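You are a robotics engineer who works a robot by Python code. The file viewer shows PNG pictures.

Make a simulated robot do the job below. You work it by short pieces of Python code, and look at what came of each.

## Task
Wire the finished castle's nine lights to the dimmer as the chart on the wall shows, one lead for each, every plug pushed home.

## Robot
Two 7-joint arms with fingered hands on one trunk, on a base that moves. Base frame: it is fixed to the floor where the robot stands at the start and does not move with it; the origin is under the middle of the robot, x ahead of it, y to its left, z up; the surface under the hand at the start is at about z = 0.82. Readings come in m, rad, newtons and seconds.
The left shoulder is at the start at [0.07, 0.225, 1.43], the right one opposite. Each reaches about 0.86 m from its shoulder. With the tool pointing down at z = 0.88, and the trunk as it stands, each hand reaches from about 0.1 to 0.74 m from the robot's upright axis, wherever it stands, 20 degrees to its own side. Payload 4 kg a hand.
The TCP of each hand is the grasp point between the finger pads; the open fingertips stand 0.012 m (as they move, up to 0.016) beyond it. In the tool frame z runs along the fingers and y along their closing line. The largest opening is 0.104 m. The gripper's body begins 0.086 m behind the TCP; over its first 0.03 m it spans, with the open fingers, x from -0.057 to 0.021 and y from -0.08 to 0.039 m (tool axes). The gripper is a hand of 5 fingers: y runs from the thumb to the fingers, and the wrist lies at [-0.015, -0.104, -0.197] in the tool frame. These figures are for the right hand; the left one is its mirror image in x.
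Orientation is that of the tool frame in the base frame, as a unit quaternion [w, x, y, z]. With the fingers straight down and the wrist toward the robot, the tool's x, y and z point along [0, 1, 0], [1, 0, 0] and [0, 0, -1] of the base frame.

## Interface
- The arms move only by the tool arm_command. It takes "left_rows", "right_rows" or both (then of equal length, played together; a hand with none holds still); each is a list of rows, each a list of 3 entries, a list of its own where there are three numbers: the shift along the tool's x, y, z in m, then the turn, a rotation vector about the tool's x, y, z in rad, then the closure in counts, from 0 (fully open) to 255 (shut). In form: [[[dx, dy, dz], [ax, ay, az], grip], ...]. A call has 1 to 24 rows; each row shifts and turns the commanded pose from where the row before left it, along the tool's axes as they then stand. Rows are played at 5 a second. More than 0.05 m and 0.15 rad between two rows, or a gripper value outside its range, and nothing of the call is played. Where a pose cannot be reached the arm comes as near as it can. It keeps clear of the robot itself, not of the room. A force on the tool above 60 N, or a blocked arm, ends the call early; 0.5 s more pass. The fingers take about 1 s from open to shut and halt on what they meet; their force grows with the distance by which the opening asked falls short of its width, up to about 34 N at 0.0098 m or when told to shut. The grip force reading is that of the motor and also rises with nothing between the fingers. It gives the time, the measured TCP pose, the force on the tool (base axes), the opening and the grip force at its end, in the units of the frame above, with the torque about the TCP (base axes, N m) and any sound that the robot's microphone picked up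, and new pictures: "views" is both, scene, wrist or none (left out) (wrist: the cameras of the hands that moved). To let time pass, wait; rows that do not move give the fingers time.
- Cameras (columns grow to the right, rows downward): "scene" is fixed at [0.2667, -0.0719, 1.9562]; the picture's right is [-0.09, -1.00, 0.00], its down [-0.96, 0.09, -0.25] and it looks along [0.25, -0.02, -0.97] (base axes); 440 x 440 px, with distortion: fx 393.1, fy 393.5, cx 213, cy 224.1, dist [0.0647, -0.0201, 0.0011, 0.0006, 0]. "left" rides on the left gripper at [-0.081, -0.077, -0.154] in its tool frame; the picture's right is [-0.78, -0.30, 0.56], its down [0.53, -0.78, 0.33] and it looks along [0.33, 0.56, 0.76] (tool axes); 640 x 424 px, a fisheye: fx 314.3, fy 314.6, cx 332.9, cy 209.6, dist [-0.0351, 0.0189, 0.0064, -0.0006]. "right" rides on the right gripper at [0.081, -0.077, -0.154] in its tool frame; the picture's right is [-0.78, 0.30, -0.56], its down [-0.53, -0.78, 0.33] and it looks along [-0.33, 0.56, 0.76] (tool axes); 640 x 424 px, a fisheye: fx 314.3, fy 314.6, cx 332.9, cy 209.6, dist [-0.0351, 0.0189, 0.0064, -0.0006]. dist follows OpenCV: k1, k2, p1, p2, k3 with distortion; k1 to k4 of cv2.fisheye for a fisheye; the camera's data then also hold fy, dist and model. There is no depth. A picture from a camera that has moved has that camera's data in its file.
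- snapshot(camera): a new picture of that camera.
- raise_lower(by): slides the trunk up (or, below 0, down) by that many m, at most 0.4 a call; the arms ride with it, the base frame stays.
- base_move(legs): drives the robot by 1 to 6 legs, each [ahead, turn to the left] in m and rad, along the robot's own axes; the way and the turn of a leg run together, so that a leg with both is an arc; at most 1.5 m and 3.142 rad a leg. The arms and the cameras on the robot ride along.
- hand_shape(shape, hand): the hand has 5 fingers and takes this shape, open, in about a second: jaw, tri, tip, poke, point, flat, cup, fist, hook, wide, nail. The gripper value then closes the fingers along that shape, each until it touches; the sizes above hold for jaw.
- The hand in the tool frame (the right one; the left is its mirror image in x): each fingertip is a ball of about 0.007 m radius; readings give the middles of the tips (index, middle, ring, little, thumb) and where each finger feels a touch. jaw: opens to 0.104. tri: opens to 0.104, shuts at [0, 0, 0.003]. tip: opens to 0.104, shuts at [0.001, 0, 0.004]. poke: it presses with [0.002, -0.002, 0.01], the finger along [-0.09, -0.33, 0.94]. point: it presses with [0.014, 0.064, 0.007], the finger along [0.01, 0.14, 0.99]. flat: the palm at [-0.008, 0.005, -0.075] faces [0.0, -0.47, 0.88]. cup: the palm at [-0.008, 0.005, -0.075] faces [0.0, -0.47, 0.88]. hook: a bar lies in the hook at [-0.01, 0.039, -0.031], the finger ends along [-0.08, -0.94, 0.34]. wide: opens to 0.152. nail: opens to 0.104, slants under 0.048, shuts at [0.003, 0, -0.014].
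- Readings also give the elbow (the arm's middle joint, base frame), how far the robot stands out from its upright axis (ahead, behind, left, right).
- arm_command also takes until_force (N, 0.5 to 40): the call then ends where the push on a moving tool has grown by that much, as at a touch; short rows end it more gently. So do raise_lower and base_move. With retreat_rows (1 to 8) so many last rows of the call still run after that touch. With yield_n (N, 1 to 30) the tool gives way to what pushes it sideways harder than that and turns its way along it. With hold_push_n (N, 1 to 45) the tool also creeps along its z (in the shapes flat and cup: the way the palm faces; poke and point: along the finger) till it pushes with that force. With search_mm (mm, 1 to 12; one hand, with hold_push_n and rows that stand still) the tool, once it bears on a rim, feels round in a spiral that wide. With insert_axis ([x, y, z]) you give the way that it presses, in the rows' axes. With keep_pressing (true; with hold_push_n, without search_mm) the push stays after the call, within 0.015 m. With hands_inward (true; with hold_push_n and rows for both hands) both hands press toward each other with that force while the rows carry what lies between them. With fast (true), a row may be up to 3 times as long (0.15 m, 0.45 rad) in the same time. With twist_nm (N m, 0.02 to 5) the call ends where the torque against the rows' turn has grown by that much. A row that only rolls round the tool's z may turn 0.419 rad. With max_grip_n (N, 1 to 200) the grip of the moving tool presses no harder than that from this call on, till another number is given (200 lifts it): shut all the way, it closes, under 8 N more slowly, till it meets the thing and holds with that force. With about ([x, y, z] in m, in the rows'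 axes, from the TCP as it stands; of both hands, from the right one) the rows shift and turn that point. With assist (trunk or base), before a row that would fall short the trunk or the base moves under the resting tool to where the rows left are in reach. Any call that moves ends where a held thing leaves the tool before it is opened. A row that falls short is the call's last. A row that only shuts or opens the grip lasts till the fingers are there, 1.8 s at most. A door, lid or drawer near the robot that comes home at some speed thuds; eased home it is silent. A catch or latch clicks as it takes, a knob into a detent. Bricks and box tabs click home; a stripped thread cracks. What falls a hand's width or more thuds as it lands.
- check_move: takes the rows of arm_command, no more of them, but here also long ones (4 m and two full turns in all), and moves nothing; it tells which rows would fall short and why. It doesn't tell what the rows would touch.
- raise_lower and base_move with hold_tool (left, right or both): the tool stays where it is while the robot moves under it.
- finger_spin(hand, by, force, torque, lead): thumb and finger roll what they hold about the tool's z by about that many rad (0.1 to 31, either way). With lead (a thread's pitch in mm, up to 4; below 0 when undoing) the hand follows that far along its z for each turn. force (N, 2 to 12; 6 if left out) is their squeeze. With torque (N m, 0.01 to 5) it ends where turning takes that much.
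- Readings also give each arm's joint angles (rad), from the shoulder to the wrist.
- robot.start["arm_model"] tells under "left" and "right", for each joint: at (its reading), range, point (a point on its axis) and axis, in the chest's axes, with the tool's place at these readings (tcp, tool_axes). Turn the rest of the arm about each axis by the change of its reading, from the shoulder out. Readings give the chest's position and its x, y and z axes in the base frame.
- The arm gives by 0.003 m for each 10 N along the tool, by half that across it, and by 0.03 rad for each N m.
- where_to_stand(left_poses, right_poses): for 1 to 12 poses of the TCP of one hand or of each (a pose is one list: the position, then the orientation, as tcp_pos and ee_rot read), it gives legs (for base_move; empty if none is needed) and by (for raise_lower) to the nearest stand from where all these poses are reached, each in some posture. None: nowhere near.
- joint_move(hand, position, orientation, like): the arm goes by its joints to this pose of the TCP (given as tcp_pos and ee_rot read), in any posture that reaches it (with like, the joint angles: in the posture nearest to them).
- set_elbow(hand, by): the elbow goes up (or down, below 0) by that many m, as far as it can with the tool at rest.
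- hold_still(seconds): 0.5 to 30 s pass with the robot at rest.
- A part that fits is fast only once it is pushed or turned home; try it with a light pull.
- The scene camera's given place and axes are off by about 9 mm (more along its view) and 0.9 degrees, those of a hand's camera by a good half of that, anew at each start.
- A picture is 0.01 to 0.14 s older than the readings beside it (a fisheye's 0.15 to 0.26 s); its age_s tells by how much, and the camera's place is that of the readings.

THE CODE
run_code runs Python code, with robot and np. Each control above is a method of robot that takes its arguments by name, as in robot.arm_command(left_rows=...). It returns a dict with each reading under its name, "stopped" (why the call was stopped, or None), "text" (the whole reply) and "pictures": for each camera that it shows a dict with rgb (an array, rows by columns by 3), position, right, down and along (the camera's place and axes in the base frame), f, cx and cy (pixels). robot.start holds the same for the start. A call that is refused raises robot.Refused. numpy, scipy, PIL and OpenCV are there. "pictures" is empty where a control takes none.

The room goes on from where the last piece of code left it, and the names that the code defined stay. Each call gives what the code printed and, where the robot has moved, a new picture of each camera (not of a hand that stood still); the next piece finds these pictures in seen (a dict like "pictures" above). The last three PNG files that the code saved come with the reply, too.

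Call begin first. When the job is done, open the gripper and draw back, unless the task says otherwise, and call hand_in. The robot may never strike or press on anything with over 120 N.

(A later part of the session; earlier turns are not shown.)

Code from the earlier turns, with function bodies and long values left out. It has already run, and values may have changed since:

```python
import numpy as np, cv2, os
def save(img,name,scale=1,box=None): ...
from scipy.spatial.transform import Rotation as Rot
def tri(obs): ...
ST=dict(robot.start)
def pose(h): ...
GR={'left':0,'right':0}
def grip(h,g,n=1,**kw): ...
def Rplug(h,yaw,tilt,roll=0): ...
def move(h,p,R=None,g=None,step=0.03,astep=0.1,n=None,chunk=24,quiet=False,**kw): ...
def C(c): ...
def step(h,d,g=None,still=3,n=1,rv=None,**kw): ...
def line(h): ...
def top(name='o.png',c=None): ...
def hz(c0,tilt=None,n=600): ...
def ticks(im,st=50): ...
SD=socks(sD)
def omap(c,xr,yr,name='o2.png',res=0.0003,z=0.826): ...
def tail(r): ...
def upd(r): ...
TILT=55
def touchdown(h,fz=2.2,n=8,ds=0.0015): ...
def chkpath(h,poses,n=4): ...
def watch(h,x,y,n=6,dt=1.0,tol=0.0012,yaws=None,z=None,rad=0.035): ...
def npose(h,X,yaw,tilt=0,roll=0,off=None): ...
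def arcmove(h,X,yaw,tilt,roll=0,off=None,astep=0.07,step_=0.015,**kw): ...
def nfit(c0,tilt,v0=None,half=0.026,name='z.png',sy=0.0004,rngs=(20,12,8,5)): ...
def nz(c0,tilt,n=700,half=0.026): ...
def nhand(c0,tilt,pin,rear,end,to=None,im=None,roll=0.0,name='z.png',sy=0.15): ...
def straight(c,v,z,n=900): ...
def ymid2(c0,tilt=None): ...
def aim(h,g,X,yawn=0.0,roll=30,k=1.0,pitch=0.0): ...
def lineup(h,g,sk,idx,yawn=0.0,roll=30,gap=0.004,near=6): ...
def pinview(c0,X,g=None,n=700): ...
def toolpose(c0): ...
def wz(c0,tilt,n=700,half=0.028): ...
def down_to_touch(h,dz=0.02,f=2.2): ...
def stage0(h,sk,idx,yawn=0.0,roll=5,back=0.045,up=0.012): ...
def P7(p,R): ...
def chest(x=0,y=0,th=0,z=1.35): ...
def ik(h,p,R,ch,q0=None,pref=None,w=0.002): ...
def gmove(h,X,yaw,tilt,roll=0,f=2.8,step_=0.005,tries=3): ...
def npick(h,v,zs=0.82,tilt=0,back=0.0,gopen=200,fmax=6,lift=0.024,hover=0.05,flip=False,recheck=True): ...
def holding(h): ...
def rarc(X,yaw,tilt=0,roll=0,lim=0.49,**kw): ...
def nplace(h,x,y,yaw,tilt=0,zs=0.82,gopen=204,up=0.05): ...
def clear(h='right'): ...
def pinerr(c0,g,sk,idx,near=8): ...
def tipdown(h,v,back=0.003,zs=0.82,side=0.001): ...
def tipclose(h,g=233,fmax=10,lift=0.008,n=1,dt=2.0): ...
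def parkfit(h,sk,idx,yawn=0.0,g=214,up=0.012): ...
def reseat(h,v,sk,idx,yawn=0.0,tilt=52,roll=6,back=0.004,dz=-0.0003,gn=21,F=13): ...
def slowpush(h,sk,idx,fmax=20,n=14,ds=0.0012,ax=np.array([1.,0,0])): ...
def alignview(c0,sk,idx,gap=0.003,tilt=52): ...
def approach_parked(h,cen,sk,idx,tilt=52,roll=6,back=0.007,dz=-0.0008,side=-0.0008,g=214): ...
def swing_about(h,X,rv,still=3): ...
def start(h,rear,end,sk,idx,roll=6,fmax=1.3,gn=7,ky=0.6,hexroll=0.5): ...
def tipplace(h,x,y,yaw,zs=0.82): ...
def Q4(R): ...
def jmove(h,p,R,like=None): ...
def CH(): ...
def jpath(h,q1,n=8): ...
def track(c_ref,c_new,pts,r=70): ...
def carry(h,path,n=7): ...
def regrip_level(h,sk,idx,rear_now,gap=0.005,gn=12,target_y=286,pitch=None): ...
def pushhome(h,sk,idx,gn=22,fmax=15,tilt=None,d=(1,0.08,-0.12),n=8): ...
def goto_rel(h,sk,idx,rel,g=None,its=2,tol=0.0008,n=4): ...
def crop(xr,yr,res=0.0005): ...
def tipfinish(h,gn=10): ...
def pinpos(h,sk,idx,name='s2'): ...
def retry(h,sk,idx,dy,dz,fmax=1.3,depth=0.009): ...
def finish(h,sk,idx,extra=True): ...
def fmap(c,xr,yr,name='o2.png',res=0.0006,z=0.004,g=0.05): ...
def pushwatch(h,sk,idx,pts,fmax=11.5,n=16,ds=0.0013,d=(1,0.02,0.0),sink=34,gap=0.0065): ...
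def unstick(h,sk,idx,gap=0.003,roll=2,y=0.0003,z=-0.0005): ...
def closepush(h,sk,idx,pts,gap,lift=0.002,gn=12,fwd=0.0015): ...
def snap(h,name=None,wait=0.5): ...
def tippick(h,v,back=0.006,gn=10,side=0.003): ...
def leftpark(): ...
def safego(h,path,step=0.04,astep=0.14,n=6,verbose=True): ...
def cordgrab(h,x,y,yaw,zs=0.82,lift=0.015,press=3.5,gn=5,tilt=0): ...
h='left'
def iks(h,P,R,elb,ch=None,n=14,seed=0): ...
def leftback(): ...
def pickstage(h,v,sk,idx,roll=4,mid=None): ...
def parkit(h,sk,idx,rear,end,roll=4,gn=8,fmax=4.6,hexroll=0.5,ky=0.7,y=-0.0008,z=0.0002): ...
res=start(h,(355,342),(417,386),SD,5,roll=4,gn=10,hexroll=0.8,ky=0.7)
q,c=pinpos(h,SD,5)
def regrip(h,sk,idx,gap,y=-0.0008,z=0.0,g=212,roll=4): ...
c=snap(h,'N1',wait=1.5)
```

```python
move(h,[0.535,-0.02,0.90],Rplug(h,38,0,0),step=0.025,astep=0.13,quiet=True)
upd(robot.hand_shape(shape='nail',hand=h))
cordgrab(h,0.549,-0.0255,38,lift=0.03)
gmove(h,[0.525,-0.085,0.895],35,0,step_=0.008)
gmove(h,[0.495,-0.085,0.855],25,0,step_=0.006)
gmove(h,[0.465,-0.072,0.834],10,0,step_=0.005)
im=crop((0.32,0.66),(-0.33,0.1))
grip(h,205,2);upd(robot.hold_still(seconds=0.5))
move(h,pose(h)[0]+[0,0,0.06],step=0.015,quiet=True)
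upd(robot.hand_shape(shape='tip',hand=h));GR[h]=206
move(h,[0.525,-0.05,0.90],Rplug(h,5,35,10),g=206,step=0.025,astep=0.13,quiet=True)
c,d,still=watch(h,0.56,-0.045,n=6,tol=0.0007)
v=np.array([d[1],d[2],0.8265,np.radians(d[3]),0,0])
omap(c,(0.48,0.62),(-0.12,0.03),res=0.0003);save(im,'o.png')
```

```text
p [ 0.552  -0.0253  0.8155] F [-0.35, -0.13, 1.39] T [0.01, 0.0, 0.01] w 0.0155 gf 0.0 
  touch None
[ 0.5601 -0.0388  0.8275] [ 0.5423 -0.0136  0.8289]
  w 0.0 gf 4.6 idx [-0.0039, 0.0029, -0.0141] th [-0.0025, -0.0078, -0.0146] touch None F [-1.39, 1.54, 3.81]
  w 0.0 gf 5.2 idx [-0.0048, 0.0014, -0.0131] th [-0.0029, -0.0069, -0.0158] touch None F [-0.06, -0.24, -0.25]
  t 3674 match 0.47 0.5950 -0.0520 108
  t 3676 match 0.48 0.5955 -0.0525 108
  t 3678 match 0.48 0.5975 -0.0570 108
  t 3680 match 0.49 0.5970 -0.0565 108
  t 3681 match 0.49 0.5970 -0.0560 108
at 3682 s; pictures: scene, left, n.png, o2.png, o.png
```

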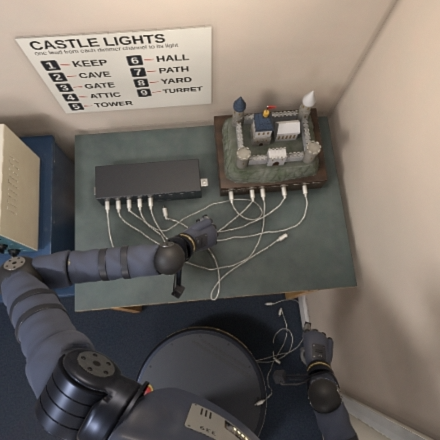

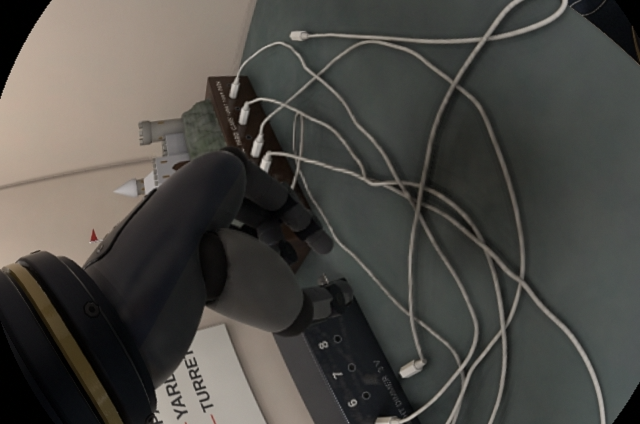

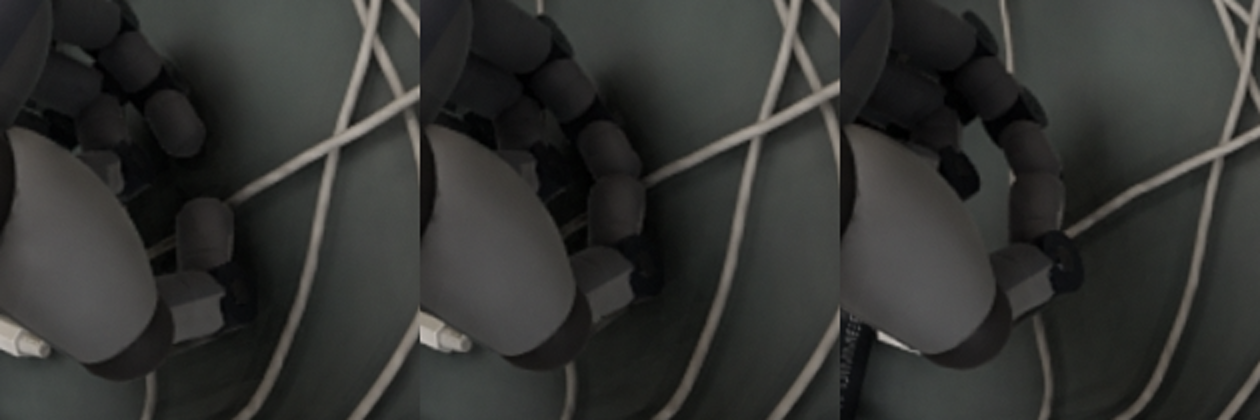

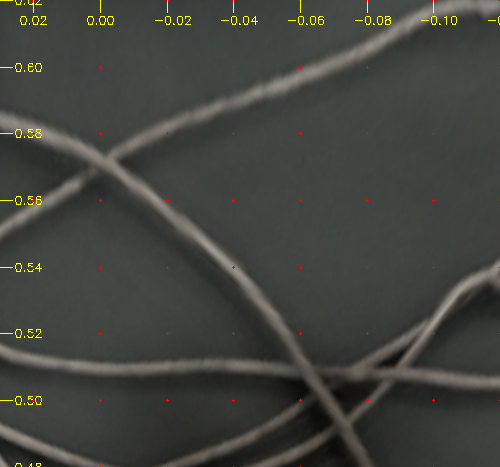

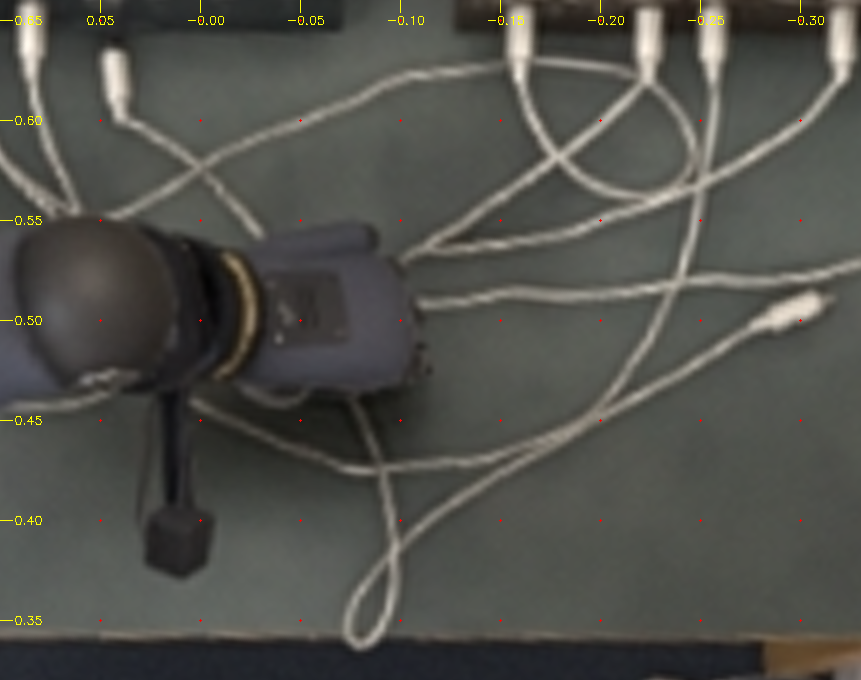

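```python
move(h,[0.50,-0.2,0.92],Rplug(h,-20,10,0),step=0.035,astep=0.13,quiet=True)
upd(robot.hand_shape(shape='nail',hand=h));GR[h]=206
ok=safego(h,[([0.495,-0.275,0.875],Rplug(h,-65,0,0))],step=0.025,astep=0.12);print(ST[h+'_joint angles'])
c,d,still=watch(h,0.505,-0.295,n=3);omap(c,(0.44,0.57),(-0.37,-0.23),res=0.0003)
```

```text
left elbow [0.4427, 0.0245, 1.1179] wrist [ 0.596 -0.245  1.071] cam [ 0.531 -0.17   1.028] tcp [ 0.496 -0.276  0.874]
[1.007, 0.202, -1.023, 0.817, 1.543, -1.503, -1.653]
  t 3690 match 0.65 0.4980 -0.2990 -66
  t 3692 match 0.64 0.4980 -0.2995 -66
at 3693 s; pictures: scene, left, o2.png
```

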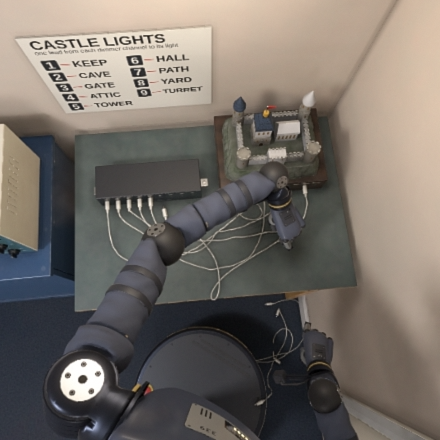

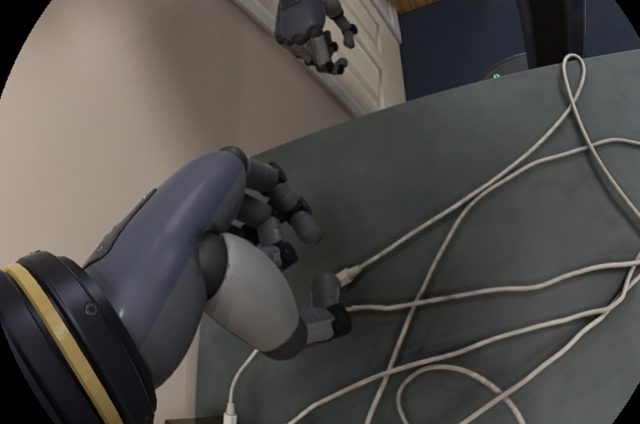

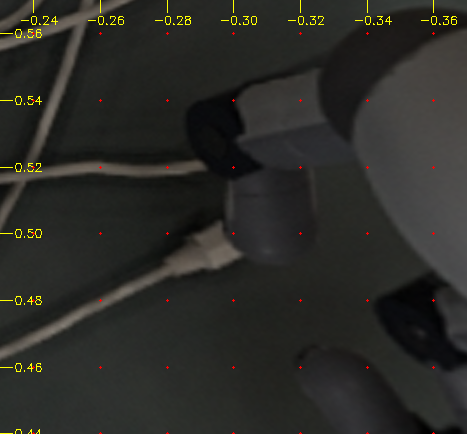

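```python
v=np.array([0.500,-0.305,0.8265,np.radians(-64),0,0])
ok=npick(h,v,hover=0.04,gopen=208);print(ok)
if ok:
    arcmove(h,[0.48,-0.25,0.92],0,0,astep=0.1,step_=0.02);print(holding(h))
    upd(robot.raise_lower(by=float(1.432-ST['chest position'][2])))
    path=[([0.49,-0.2,1.2],Rplug(h,30,0,0)),([0.50,-0.17,1.47],Rplug(h,45,0,0))]
    ok=safego(h,path,step=0.02,astep=0.08);print(holding(h))
    cl=snap(h,wait=3);cs=snap('scene',wait=0);cr=snap('right',wait=0);save(cr['rgb'],'o.png')
```

```text
recheck [  0.8313   0.4965  -0.304  -64.    ]
!! left hand out of reach, approached as far as the arm can: row 2 (row 2: joint 4 at its end (1 is at the shoulder); short by 0.004 m and 0.0 rad)
  tips [ 0.4785 -0.3109  0.8375] [ 0.5103 -0.2953  0.8392] out [0.694, 0.27, 0.308, 0.498]
too high
False
at 3702 s; pictures: scene, left, n.png
```

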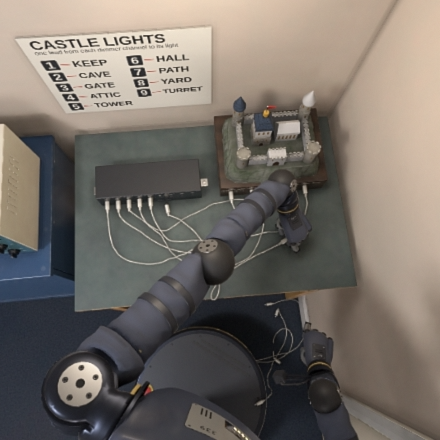

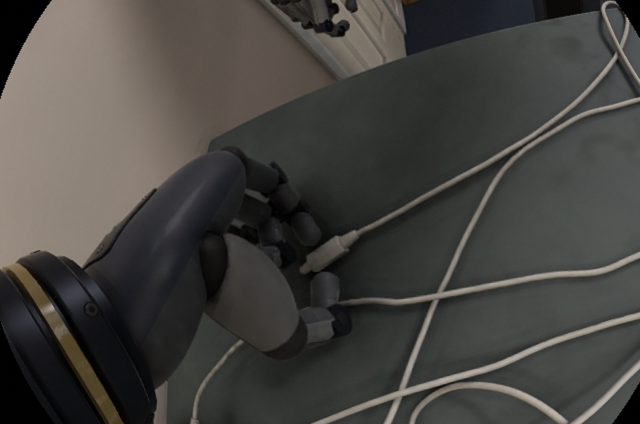

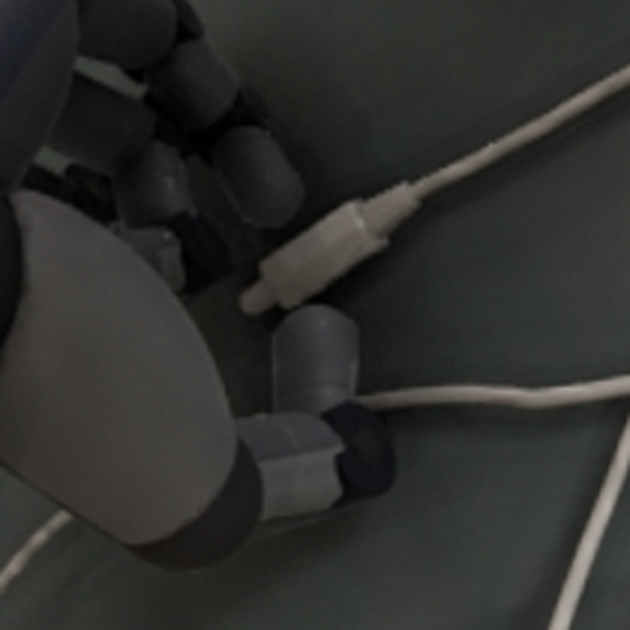

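```python
upd(robot.raise_lower(by=-0.07,hold_tool='left'));clear(h);clear('right')
v=np.array([0.4965,-0.304,0.8265,np.radians(-64),0,0])
ok=npick(h,v,hover=0.03,gopen=208);print(ok)
if ok:
    arcmove(h,[0.48,-0.25,0.92],0,0,astep=0.1,step_=0.02);print(holding(h))
    upd(robot.raise_lower(by=float(1.432-ST['chest position'][2])))
    path=[([0.49,-0.2,1.25],Rplug(h,30,0,0)),([0.50,-0.17,1.47],Rplug(h,45,0,0))]
    ok=safego(h,path,step=0.02,astep=0.08);print(holding(h))
    cl=snap(h,wait=3);cs=snap('scene',wait=0);cr=snap('right',wait=0);save(cr['rgb'],'o.png')
```

```text
!! left hand out of reach, approached as far as the arm can: row 1
   left elbow [0.3929, -0.0794, 1.1507] wrist [ 0.597 -0.275  1.019] cam [ 0.53  -0.201  0.976] tcp [ 0.496 -0.307  0.822]
   right elbow [-0.2069, -0.3644, 1.0126] wrist [ 0.095 -0.311  0.979] cam [ 0.146 -0.226  0.936] tcp [ 0.2   -0.325  0.783]
  recheck [  0.7012   0.505   -0.2975 -67.    ]
!! left hand out of reach, approached as far as the arm can: row 1 (row 1: the arm is stretched; short by 0.006 m and 0.035 rad)
!! left hand out of reach, approached as far as the arm can: row 2 (row 2: the arm is stretched; short by 0.003 m and 0.0 rad)
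  tips [ 0.4838 -0.3063  0.839 ] [ 0.516  -0.2917  0.8407] out [0.696, 0.27, 0.308, 0.497]
too high
False
at 3712 s; pictures: scene, right, left, n.png
```

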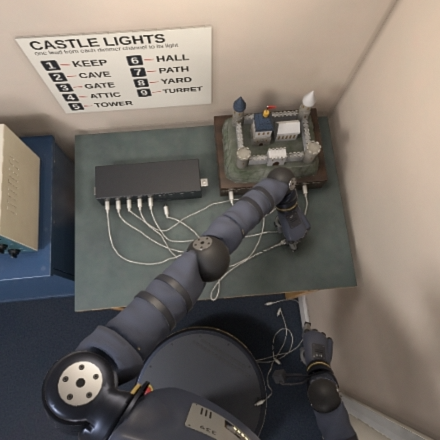

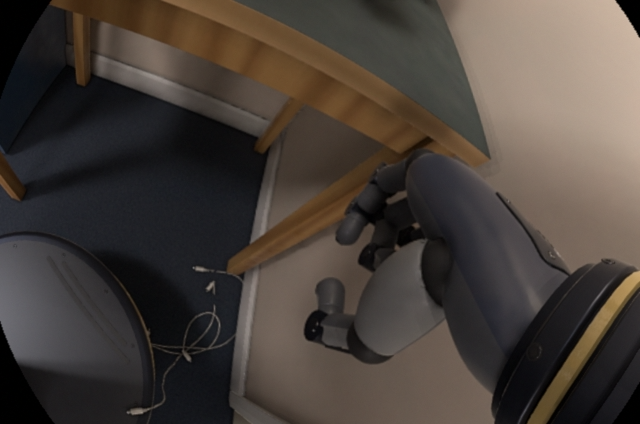

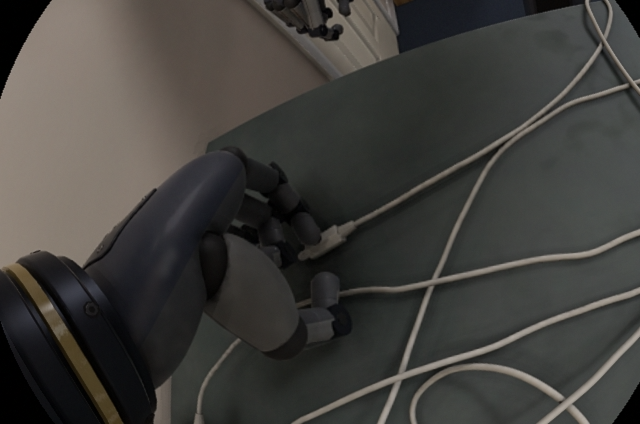

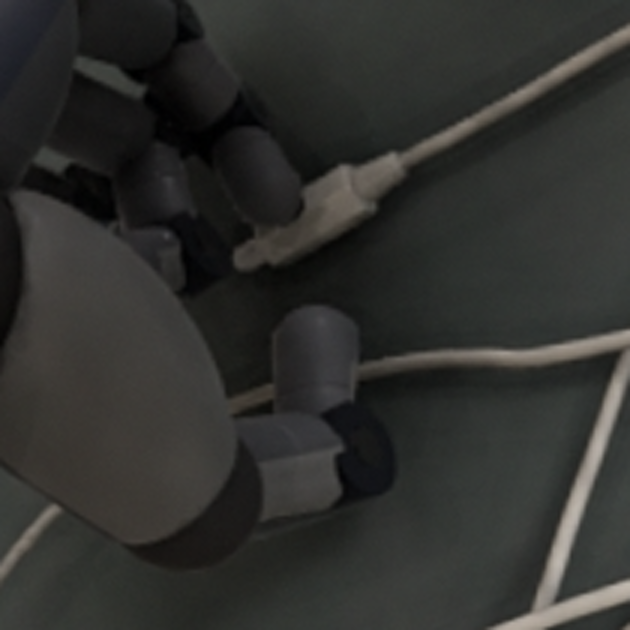

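```python
move(h,pose(h)[0]+[-0.02,0.02,0.13],step=0.025,quiet=True)
upd(robot.raise_lower(by=-0.07));clear(h);clear('right')
arcmove(h,[0.495,-0.30,0.875],-62,0)
c,d,still=watch(h,0.492,-0.30,n=3,yaws=range(-100,-30,3),rad=0.02)
v=np.array([d[1],d[2],0.8265,np.radians(d[3]),0,0])
ok=npick(h,v,hover=0.035,gopen=208);print(ok)
if ok:
    arcmove(h,[0.48,-0.25,0.92],0,0,astep=0.1,step_=0.02);print(holding(h))
    upd(robot.raise_lower(by=float(1.432-ST['chest position'][2])))
    path=[([0.49,-0.2,1.28],Rplug(h,30,0,0)),([0.50,-0.17,1.47],Rplug(h,45,0,0))]
    ok=safego(h,path,step=0.02,astep=0.08);print(holding(h))
    cl=snap(h,wait=3);cs=snap('scene',wait=0);cr=snap('right',wait=0);save(cr['rgb'],'o.png')
```

```text
left elbow [0.4683, 0.038, 1.0752] wrist [ 0.581 -0.252  1.085] cam [ 0.517 -0.176  1.041] tcp [ 0.482 -0.282  0.887]
   right elbow [-0.2112, -0.3636, 0.9411] wrist [ 0.095 -0.311  0.907] cam [ 0.146 -0.225  0.864] tcp [ 0.2   -0.324  0.711]
  t 3720 match 0.90 0.4885 -0.3060 -67
  t 3722 match 0.90 0.4885 -0.3065 -67
  recheck [  0.8689   0.487   -0.307  -67.    ]
  p [ 0.4869 -0.3104  0.8133] F [0.28, 0.3, 1.24] T [0.01, 0.04, -0.04] w 0.0188 gf 0.0 
  touch [[-0.0063, 0.0128, -0.0069], None, None, None, None]
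  tips [ 0.4701 -0.3137  0.8273] [ 0.5022 -0.3019  0.8286] out [0.702, 0.27, 0.315, 0.497]
  p [ 0.4861 -0.3116  0.8134] F [-0.27, 0.03, 2.09] T [-0.04, 0.04, -0.03] w 0.008 gf 6.2 
  p [ 0.4864 -0.3089  0.8348] F [0.02, 0.38, -0.16] T [-0.01, 0.01, -0.02] w 0.0078 gf 5.6 
  w 0.0078 gf 5.6 idx [-0.0039, 0.0094, -0.014] th [-0.0024, -0.0131, -0.0157] touch [[-0.0028, 0.0048, -0.0143], None, None, None, [-0.0026, -0.0066, -0.015]] F [0.02, 0.38, -0.16]
True
True
   left elbow [0.4979, 0.1673, 1.3263] wrist [ 0.451 -0.102  1.477] cam [ 0.382 -0.174  1.434] tcp [ 0.491 -0.2    1.28 ]
   left elbow [0.5101, 0.1609, 1.4974] wrist [ 0.437 -0.088  1.667] cam [ 0.388 -0.175  1.624] tcp [ 0.499 -0.172  1.469]
True
at 3751 s; pictures: scene, right, left, n.png, o.png
```

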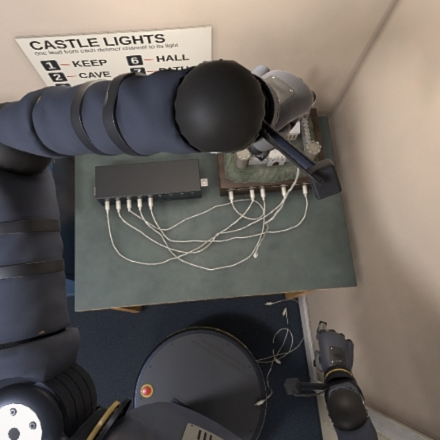

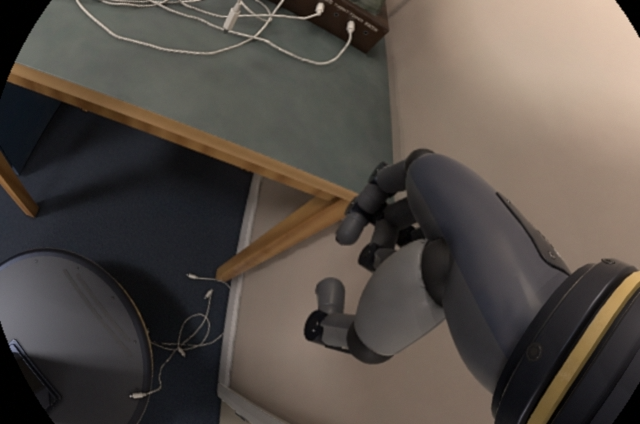

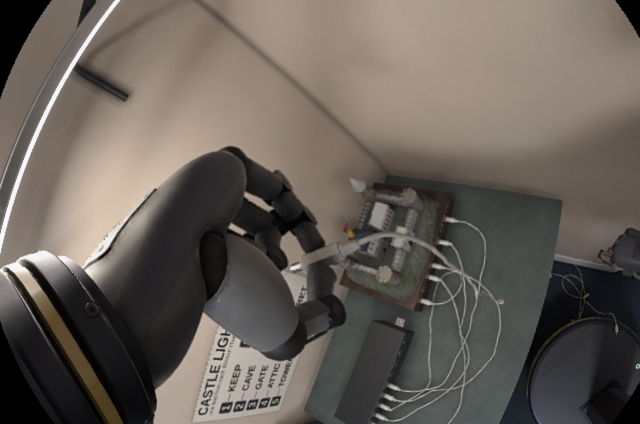

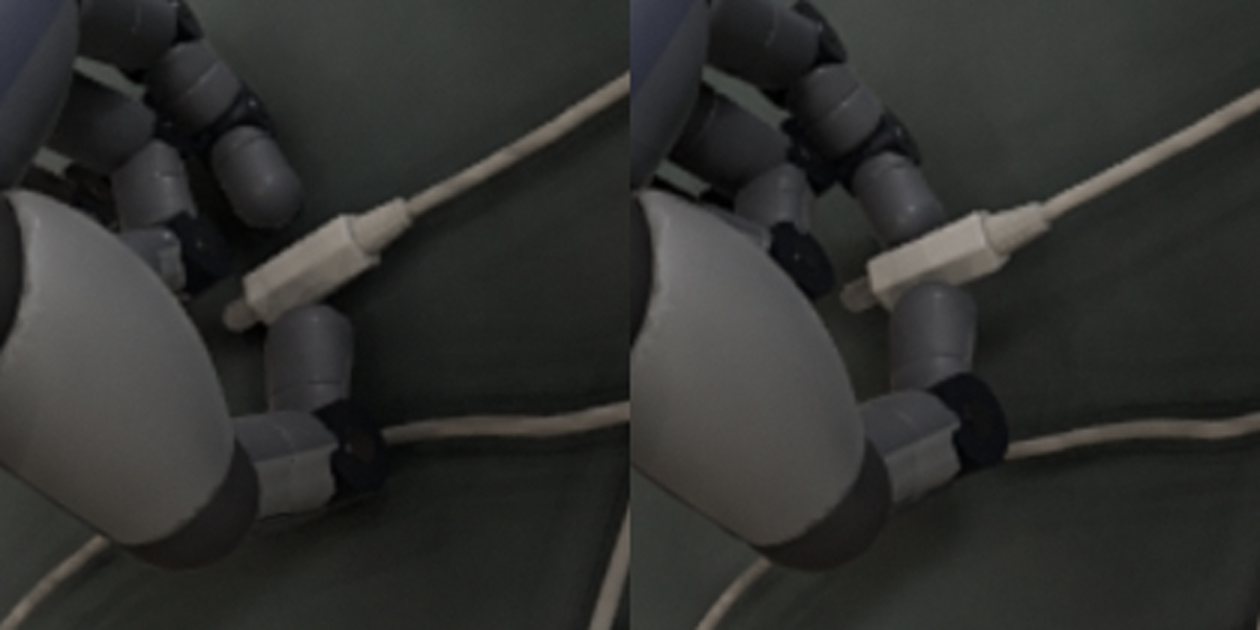

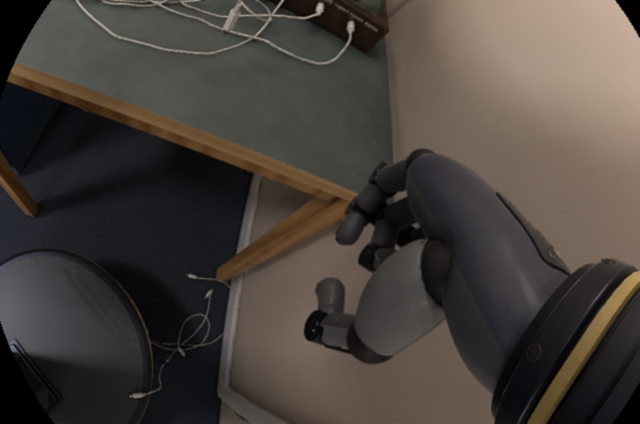

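```python
X,e=tri([(C(cr),(231,18)),(C(cl),(501,301)),(C(cs),(255,254))]);print(X,e)
p,R=pose(h);off=X-p
def laydown(h,off,land,via,R0):
    P=np.r_[land,0.82+0.021+0.006]-off
    path=[(P+[0,0,0.02],R0),(P,R0),(P+[-0.05,0.025,-0.028],R0)]+via
    t=chkpath(h,path,n=3)
    if not t.startswith('every'): print(t[:300]);return False
    for i,(p,R) in enumerate(path):
        move(h,p,R,step=0.014 if i!=2 else 0.008,astep=0.08,quiet=True)
        if i==0: upd(robot.hold_still(seconds=2.5))
        if ST['stopped'] or ST['short'] or not holding(h): return False
    return True
ok=laydown(h,off,[0.48,-0.385],[([0.45,-0.26,1.30],Rplug(h,50,0,0)),([0.48,-0.12,1.13],Rplug(h,45,0,0)),([0.50,0.0,0.98],Rplug(h,25,0,0)),([0.555,-0.03,0.86],Rplug(h,0,0,0))],R)
print(ok);clear(h);top()
```

```text
[ 0.4444 -0.2045  0.8876] [array([-0.8, -0.4]), array([-0.6, -0.5]), array([0.2, 0.6])]
True
   left elbow [0.4979, 0.1929, 1.3367] wrist [0.57  0.072 1.057] cam [0.474 0.045 1.014] tcp [ 0.556 -0.031  0.86 ]
at 3777 s; pictures: scene, left, o.png
```

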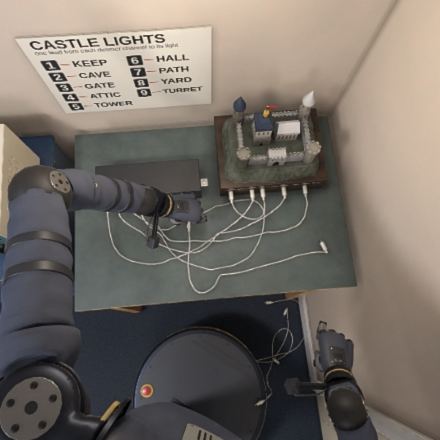

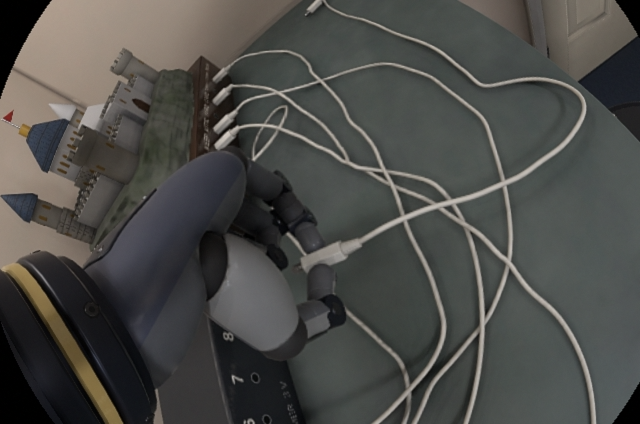

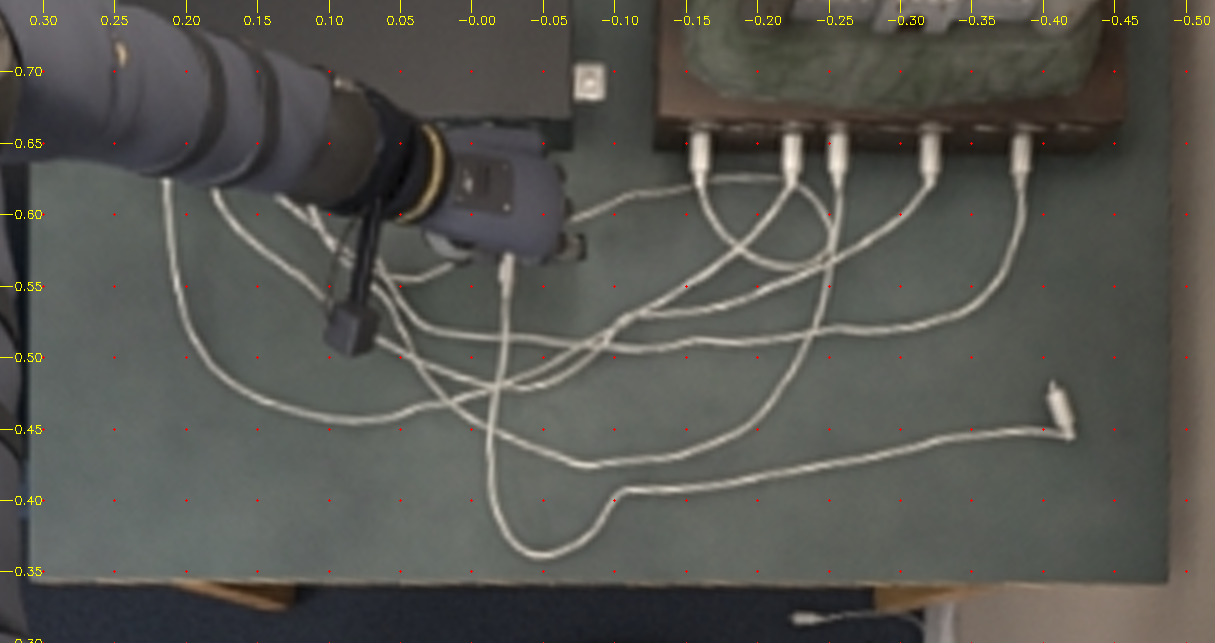

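```python
nplace(h,0.531,-0.025,0)
upd(robot.hand_shape(shape='tip',hand=h));GR[h]=206
move(h,[0.495,-0.015,0.90],Rplug(h,-5,35,10),g=206,step=0.025,astep=0.13,quiet=True)
upd(robot.raise_lower(by=-0.12,hold_tool='left'));upd(robot.set_elbow(hand=h,by=-0.15));clear(h);print(ST[h+'_joint angles'])
c,d,still=watch(h,0.531,-0.025,n=4,tol=0.0008)
v=np.array([d[1],d[2],0.8265,np.radians(d[3]),0,0])
omap(c,(0.47,0.59),(-0.09,0.04),res=0.00025)
if still and d[0]>0.7: print(tipdown(h,v,back=0.006,side=0.002))
```

```text
p [ 0.5341 -0.0261  0.8139] F [-0.18, 0.37, 1.48] T [-0.01, 0.03, 0.0] w 0.0071 gf 6.1 
  touch [[-0.0044, 0.0057, -0.0134], None, None, None, [-0.0035, -0.0071, -0.0154]]
   left elbow [0.2761, 0.3533, 1.0685] wrist [0.401 0.066 1.087] cam [0.346 0.06  0.993] tcp [ 0.495 -0.016  0.902]
[-0.262, 0.757, -0.239, 2.222, 0.382, -0.983, -0.653]
  t 3802 match 0.89 0.5385 -0.0245 -36
  t 3804 match 0.89 0.5385 -0.0245 -36
plug [ 0.5341 -0.0218  0.8265] [-36.8   0.   28.6] n [30] med 0.63
  p [ 0.5289 -0.0131  0.8306] F [-0.48, 0.5, 0.8] T [0.03, -0.01, 0.02] w 0.0195 gf 0.1 
  p [ 0.5285 -0.0129  0.8303] F [-0.19, 0.11, 2.59] T [0.07, -0.05, 0.02] w 0.0213 gf 0.1 
  tips [ 0.5201 -0.0289  0.828 ] [0.5416 0.0004 0.8284] [None, None, None, None, [-0.004, -0.0208, 0.0124]]
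True
at 3815 s; pictures: scene, right, left, o2.png, f.png, z.png
```

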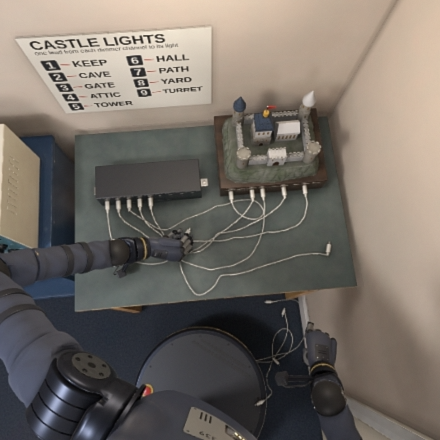

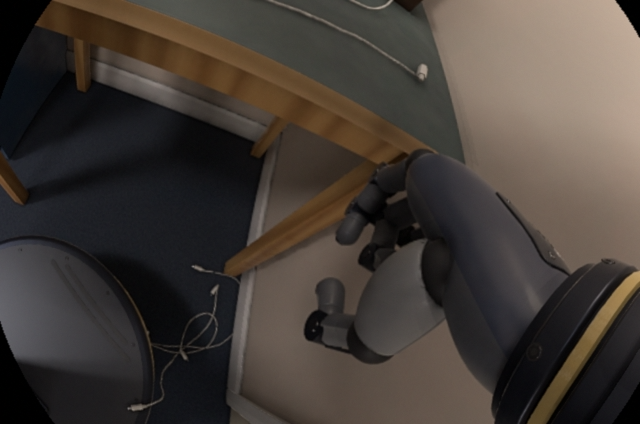

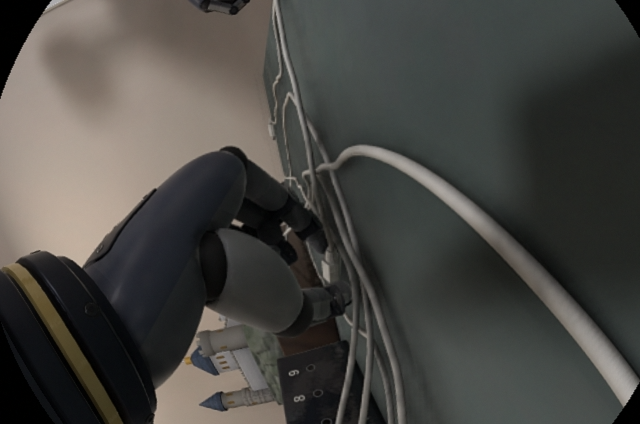

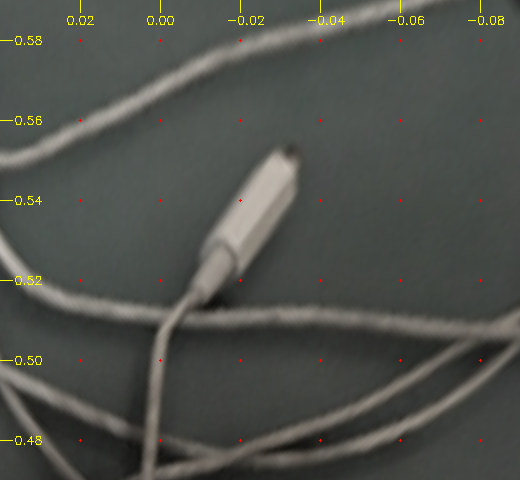

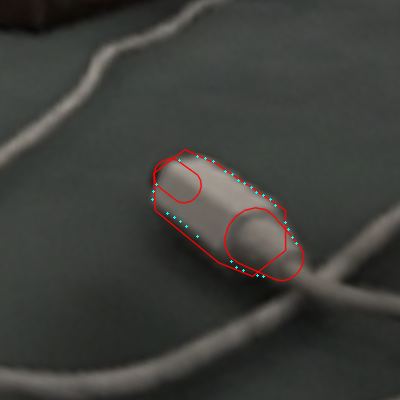

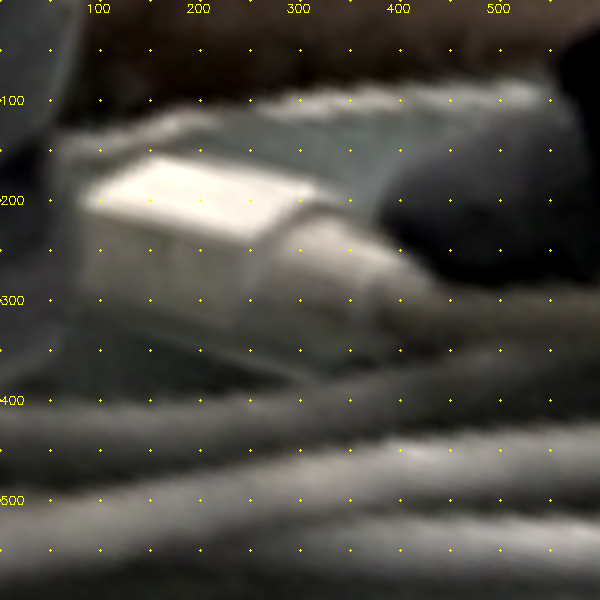

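```python
def stageit(h,hd,sk,idx,roll=4,mid=None):
    p=pose(h)[0]
    path=[(p+[-0.003,0,0.035],Rplug(h,hd*0.8,53,3))]+(mid or [])+[(sk[idx]+[-0.058,0,0.014],Rplug(h,0,TILT,roll))]
    ok=carry(h,path);clear(h)
    grip(h,255,3);c=snap(h,'held',wait=0.5);save(ticks(hz(c)[0]),'z.png');return ok
touchdown(h,3.0,n=2,ds=0.001)
if tipfinish(h): stageit(h,-36,SD,5)
```

```text
p [ 0.5288 -0.0132  0.8306] F [-0.7, 0.81, 4.24] T [0.1, -0.11, 0.04] w 0.0212 gf 0.0 
  tips [ 0.5206 -0.0283  0.8281] [0.5419 0.0001 0.8288] [None, None, None, None, [-0.0039, -0.0216, 0.0119]]
  p [ 0.5291 -0.0146  0.8294] F [-0.61, -0.45, 4.34] T [-0.07, -0.02, -0.02] w 0.0093 gf 10.3 
  p [ 0.5282 -0.0125  0.8382] F [0.04, -0.18, -0.42] T [0.02, 0.0, 0.03] w 0.0101 gf 4.0 
  w 0.0101 gf 4.0 idx [-0.0012, 0.0103, 0.0024] th [-0.0016, -0.0106, 0.0033] touch [[-0.0018, 0.0072, 0.0035], None, None, None, [-0.0006, -0.0046, 0.0031]] F [0.04, -0.18, -0.42]
  w 0.0093 gf 4.5 idx [-0.0016, 0.0107, 0.0037] th [-0.0007, -0.0099, 0.0015] touch [[-0.0007, 0.007, 0.0043], None, None, None, [-0.001, -0.0037, 0.003]] F [0.01, 0.05, -0.03]
[-0.456, 0.525, 0.082, 1.958, 0.461, -0.44, -1.18]
   left elbow [0.1966, 0.3444, 1.0488] wrist [0.429 0.143 1.006] cam [0.41  0.123 0.902] tcp [0.582 0.047 0.875]
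at 3832 s; pictures: scene, left, n.png, z.png
```

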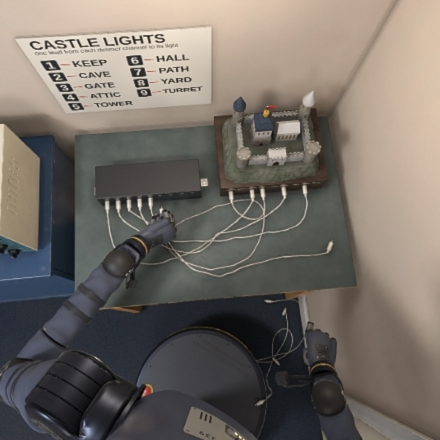

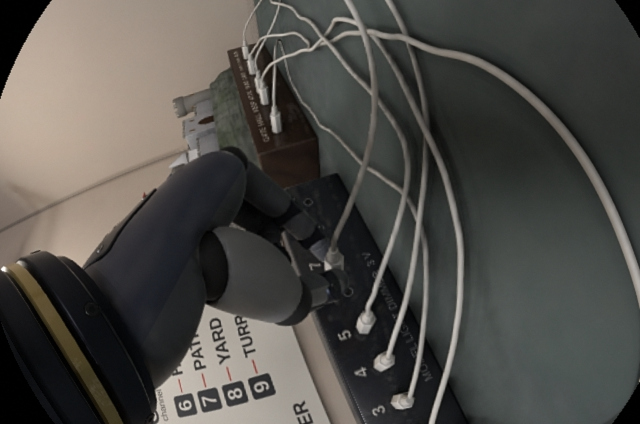

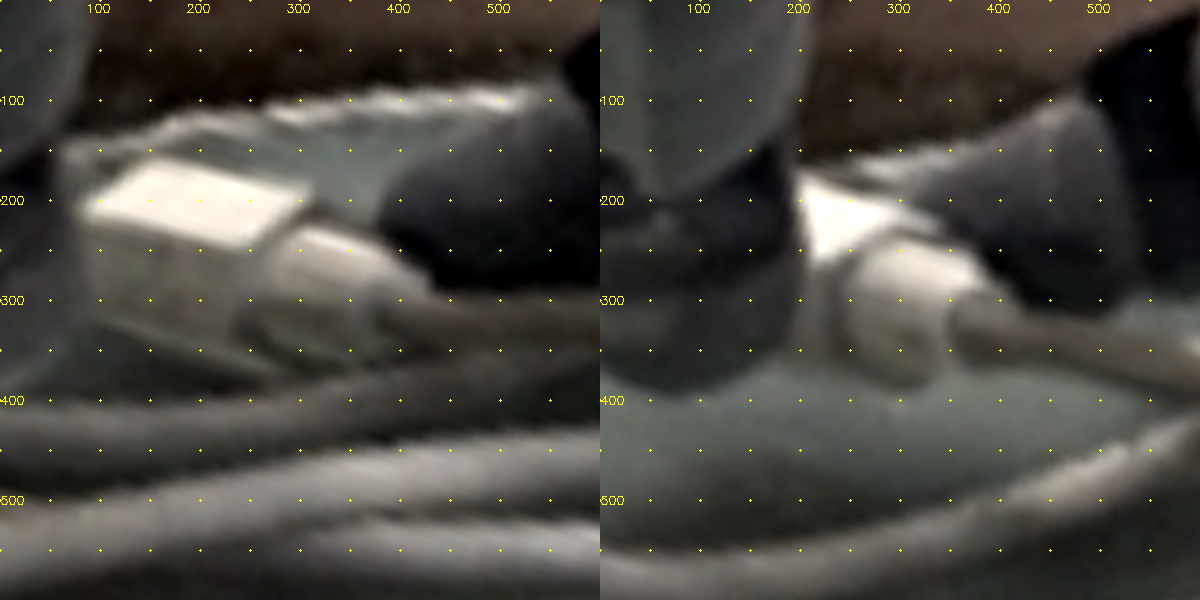

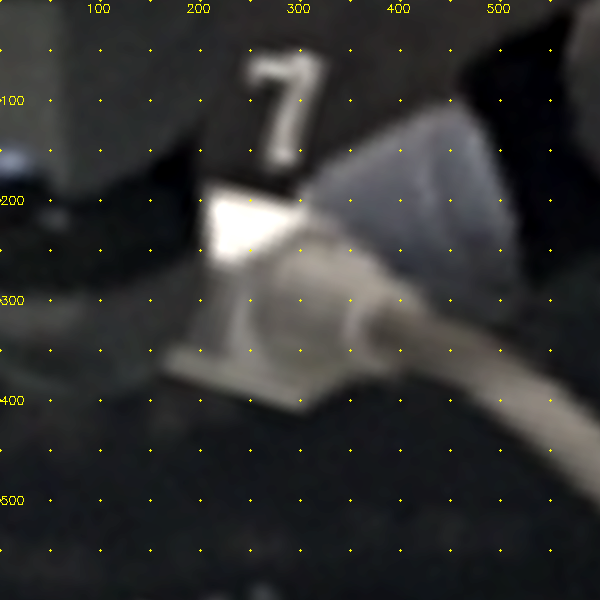

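```python
print(parkit(h,SD,5,(305,308),(382,324),gn=10,fmax=5.6,z=0.0002))
```

```text
track [(0, 0, 1.0), (1, 1, 1.0)]
centre [ 9.  -0.9 -3.9] yaw,pitch [-0.  -1.2] pin [30.3 -0.9 -4.4] axis above tips -1.1, centre ahead of tips 6.9
  track [(0, -1, 0.98), (0, -2, 0.97)]
  err mm [ 3.6 -0.6 -0.2]
  p [0.6086 0.0486 0.8656] F [-0.06, -0.07, -0.15] T [0.0, -0.02, -0.02] w 0.0056 gf 4.7 
  p [0.6099 0.0482 0.865 ] F [-0.09, -0.21, -0.27] T [0.01, -0.04, 0.03] w 0.0056 gf 4.0 
  p [0.6126 0.0484 0.8642] F [-0.19, -0.14, -0.16] T [-0.01, -0.01, 0.01] w 0.0067 gf 4.5 
  p [0.6126 0.0475 0.8643] F [-0.99, 0.01, -0.23] T [0.02, -0.02, 0.01] w 0.0039 gf 4.6 
lost pin past first touch (mm) [ 4.  -1.2 -0.5]
  ideal rear,end [[256.0, 304.0], [330.0, 322.0]] TCP-socket [-26.3  -1.6   3.5]
lost [ 4.  -2.1 -0.7]
not in
False
at 3845 s; pictures: scene, left, f.png, z.png
```

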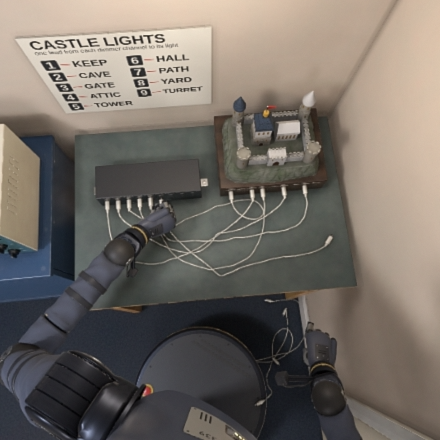

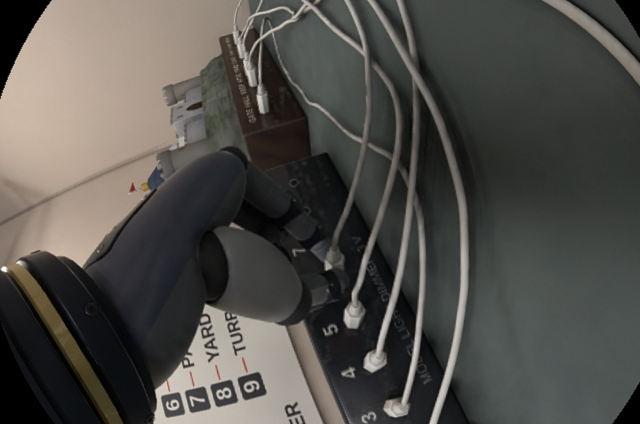

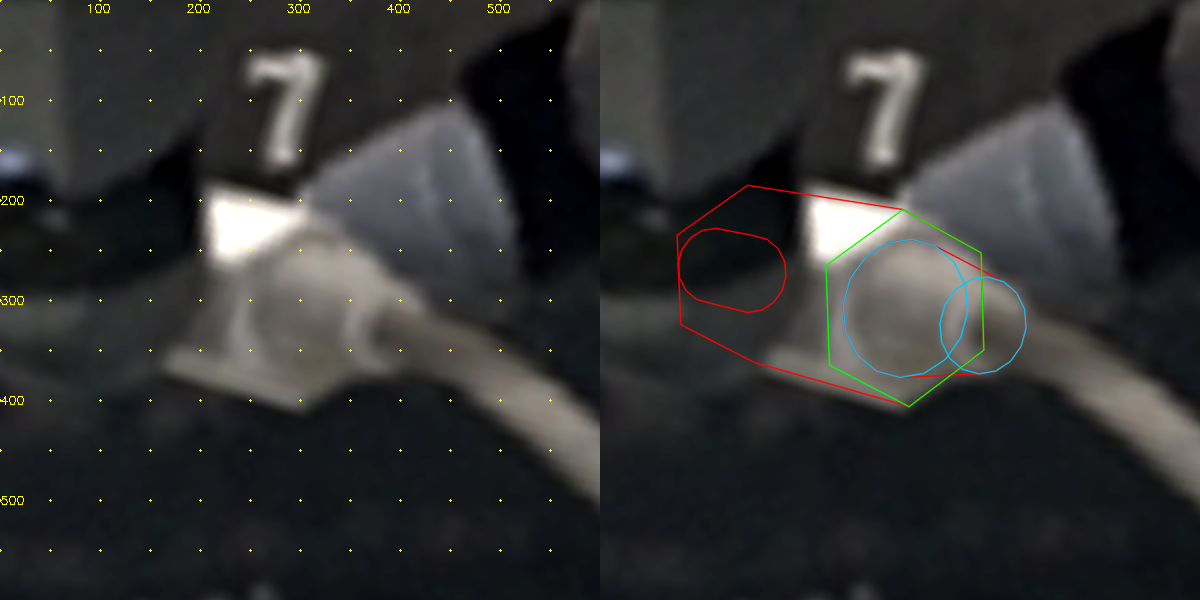

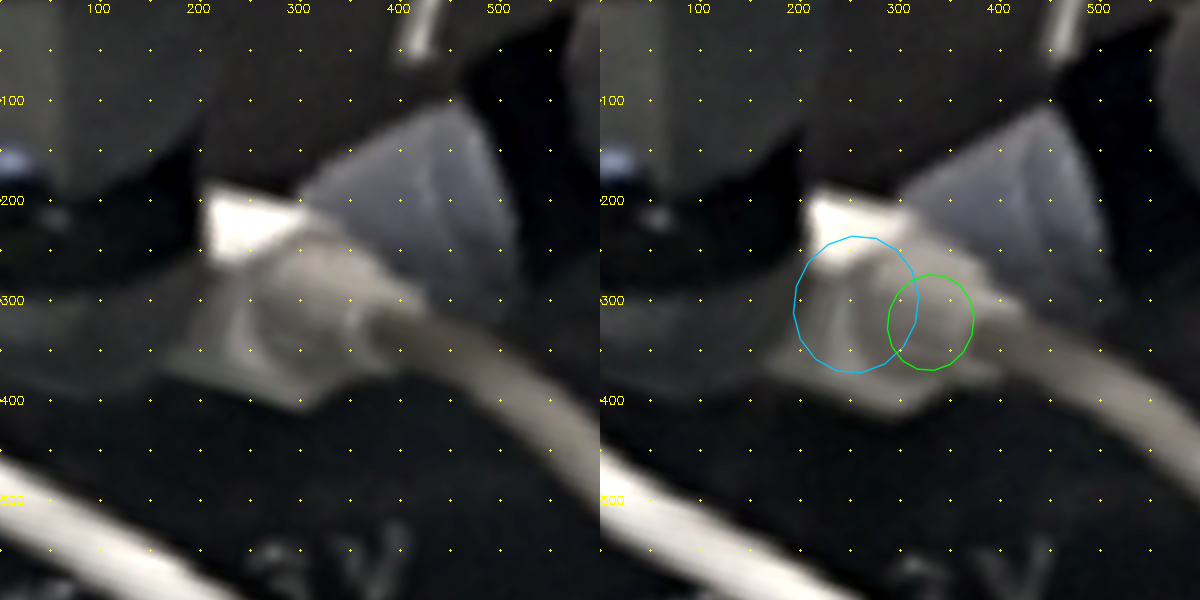

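```python
def advance(h,total,ds=0.0012,fmax=3,dirv=(1,0,0),still=3):
    dirv=np.array(dirv,float)
    for i in range(int(np.ceil(total/ds))):
        r=step(h,dirv*ds,still=still);line(h)
        if r['stopped'] or (ST[h+'_grip_width']<0.003 and not holding(h)): return 'lost'
        if -np.dot(r[h+'_mean force'],dirv)>fmax: return 'force'
    return 'end'
step(h,[0,0.0012,0],still=2)
ok=pushwatch(h,SD,5,[(305,314),(385,332)],fmax=5.6,sink=30,d=(1,0.08,-0.03))
if ok: finish(h,SD,5)
elif holding(h): regrip(h,SD,5,0.0045,z=0.0002)
```

```text
ideal rear,end [[301.0, 301.0], [379.0, 319.0]] TCP-socket [-26.9   0.    3.1]
  p [0.614  0.0488 0.8644] F [-1.55, 0.09, 0.14] T [-0.02, 0.0, 0.01] w 0.0051 gf 4.7 
  track [(2, -1, 0.98), (2, -2, 0.97)]
  p [0.6144 0.0488 0.8646] F [-2.54, -0.3, 0.34] T [-0.03, 0.01, -0.01] w 0.005 gf 10.1 
  track [(6, 15, 0.97), (4, 11, 0.95)]
  p [0.6167 0.0481 0.8654] F [-3.38, 0.22, 0.65] T [0.01, 0.02, 0.0] w 0.0049 gf 9.7 
  track [(10, 11, 0.95), (8, 5, 0.94)]
  p [0.6165 0.0493 0.8666] F [-4.66, -0.97, 0.38] T [0.02, 0.0, -0.05] w 0.0049 gf 10.2 
  track [(10, 12, 0.95), (6, 4, 0.93)]
  p [0.6169 0.0496 0.8668] F [-5.55, -0.64, 0.29] T [0.01, 0.01, -0.01] w 0.0049 gf 9.9 
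  track [(10, 10, 0.94), (7, 4, 0.96)]
  p [0.6175 0.0486 0.8659] F [-6.53, -0.42, 0.07] T [0.0, 0.03, -0.03] w 0.005 gf 9.9 
  ideal rear,end [[323.0, 323.0], [403.0, 343.0]] TCP-socket [-20.5  -0.7   3.9]
snap False
  p [0.6179 0.0484 0.8657] F [-2.5, -0.52, 0.37] T [-0.02, 0.02, -0.04] w 0.0049 gf 10.2 
  p [0.6126 0.0488 0.8609] F [-0.65, -0.21, -0.18] T [0.0, -0.01, 0.02] w 0.0169 gf 0.0 
no rings
  p [0.613  0.0465 0.8621] F [-0.12, 0.22, 0.0] T [0.04, 0.0, -0.02] w 0.0169 gf 0.0 
no rings
no rings
  ideal rear,end [[266.0, 246.0], [342.0, 262.0]] TCP-socket [-25.   -2.   -0.4]
at 3865 s; pictures: scene, left, n.png, z.png
```

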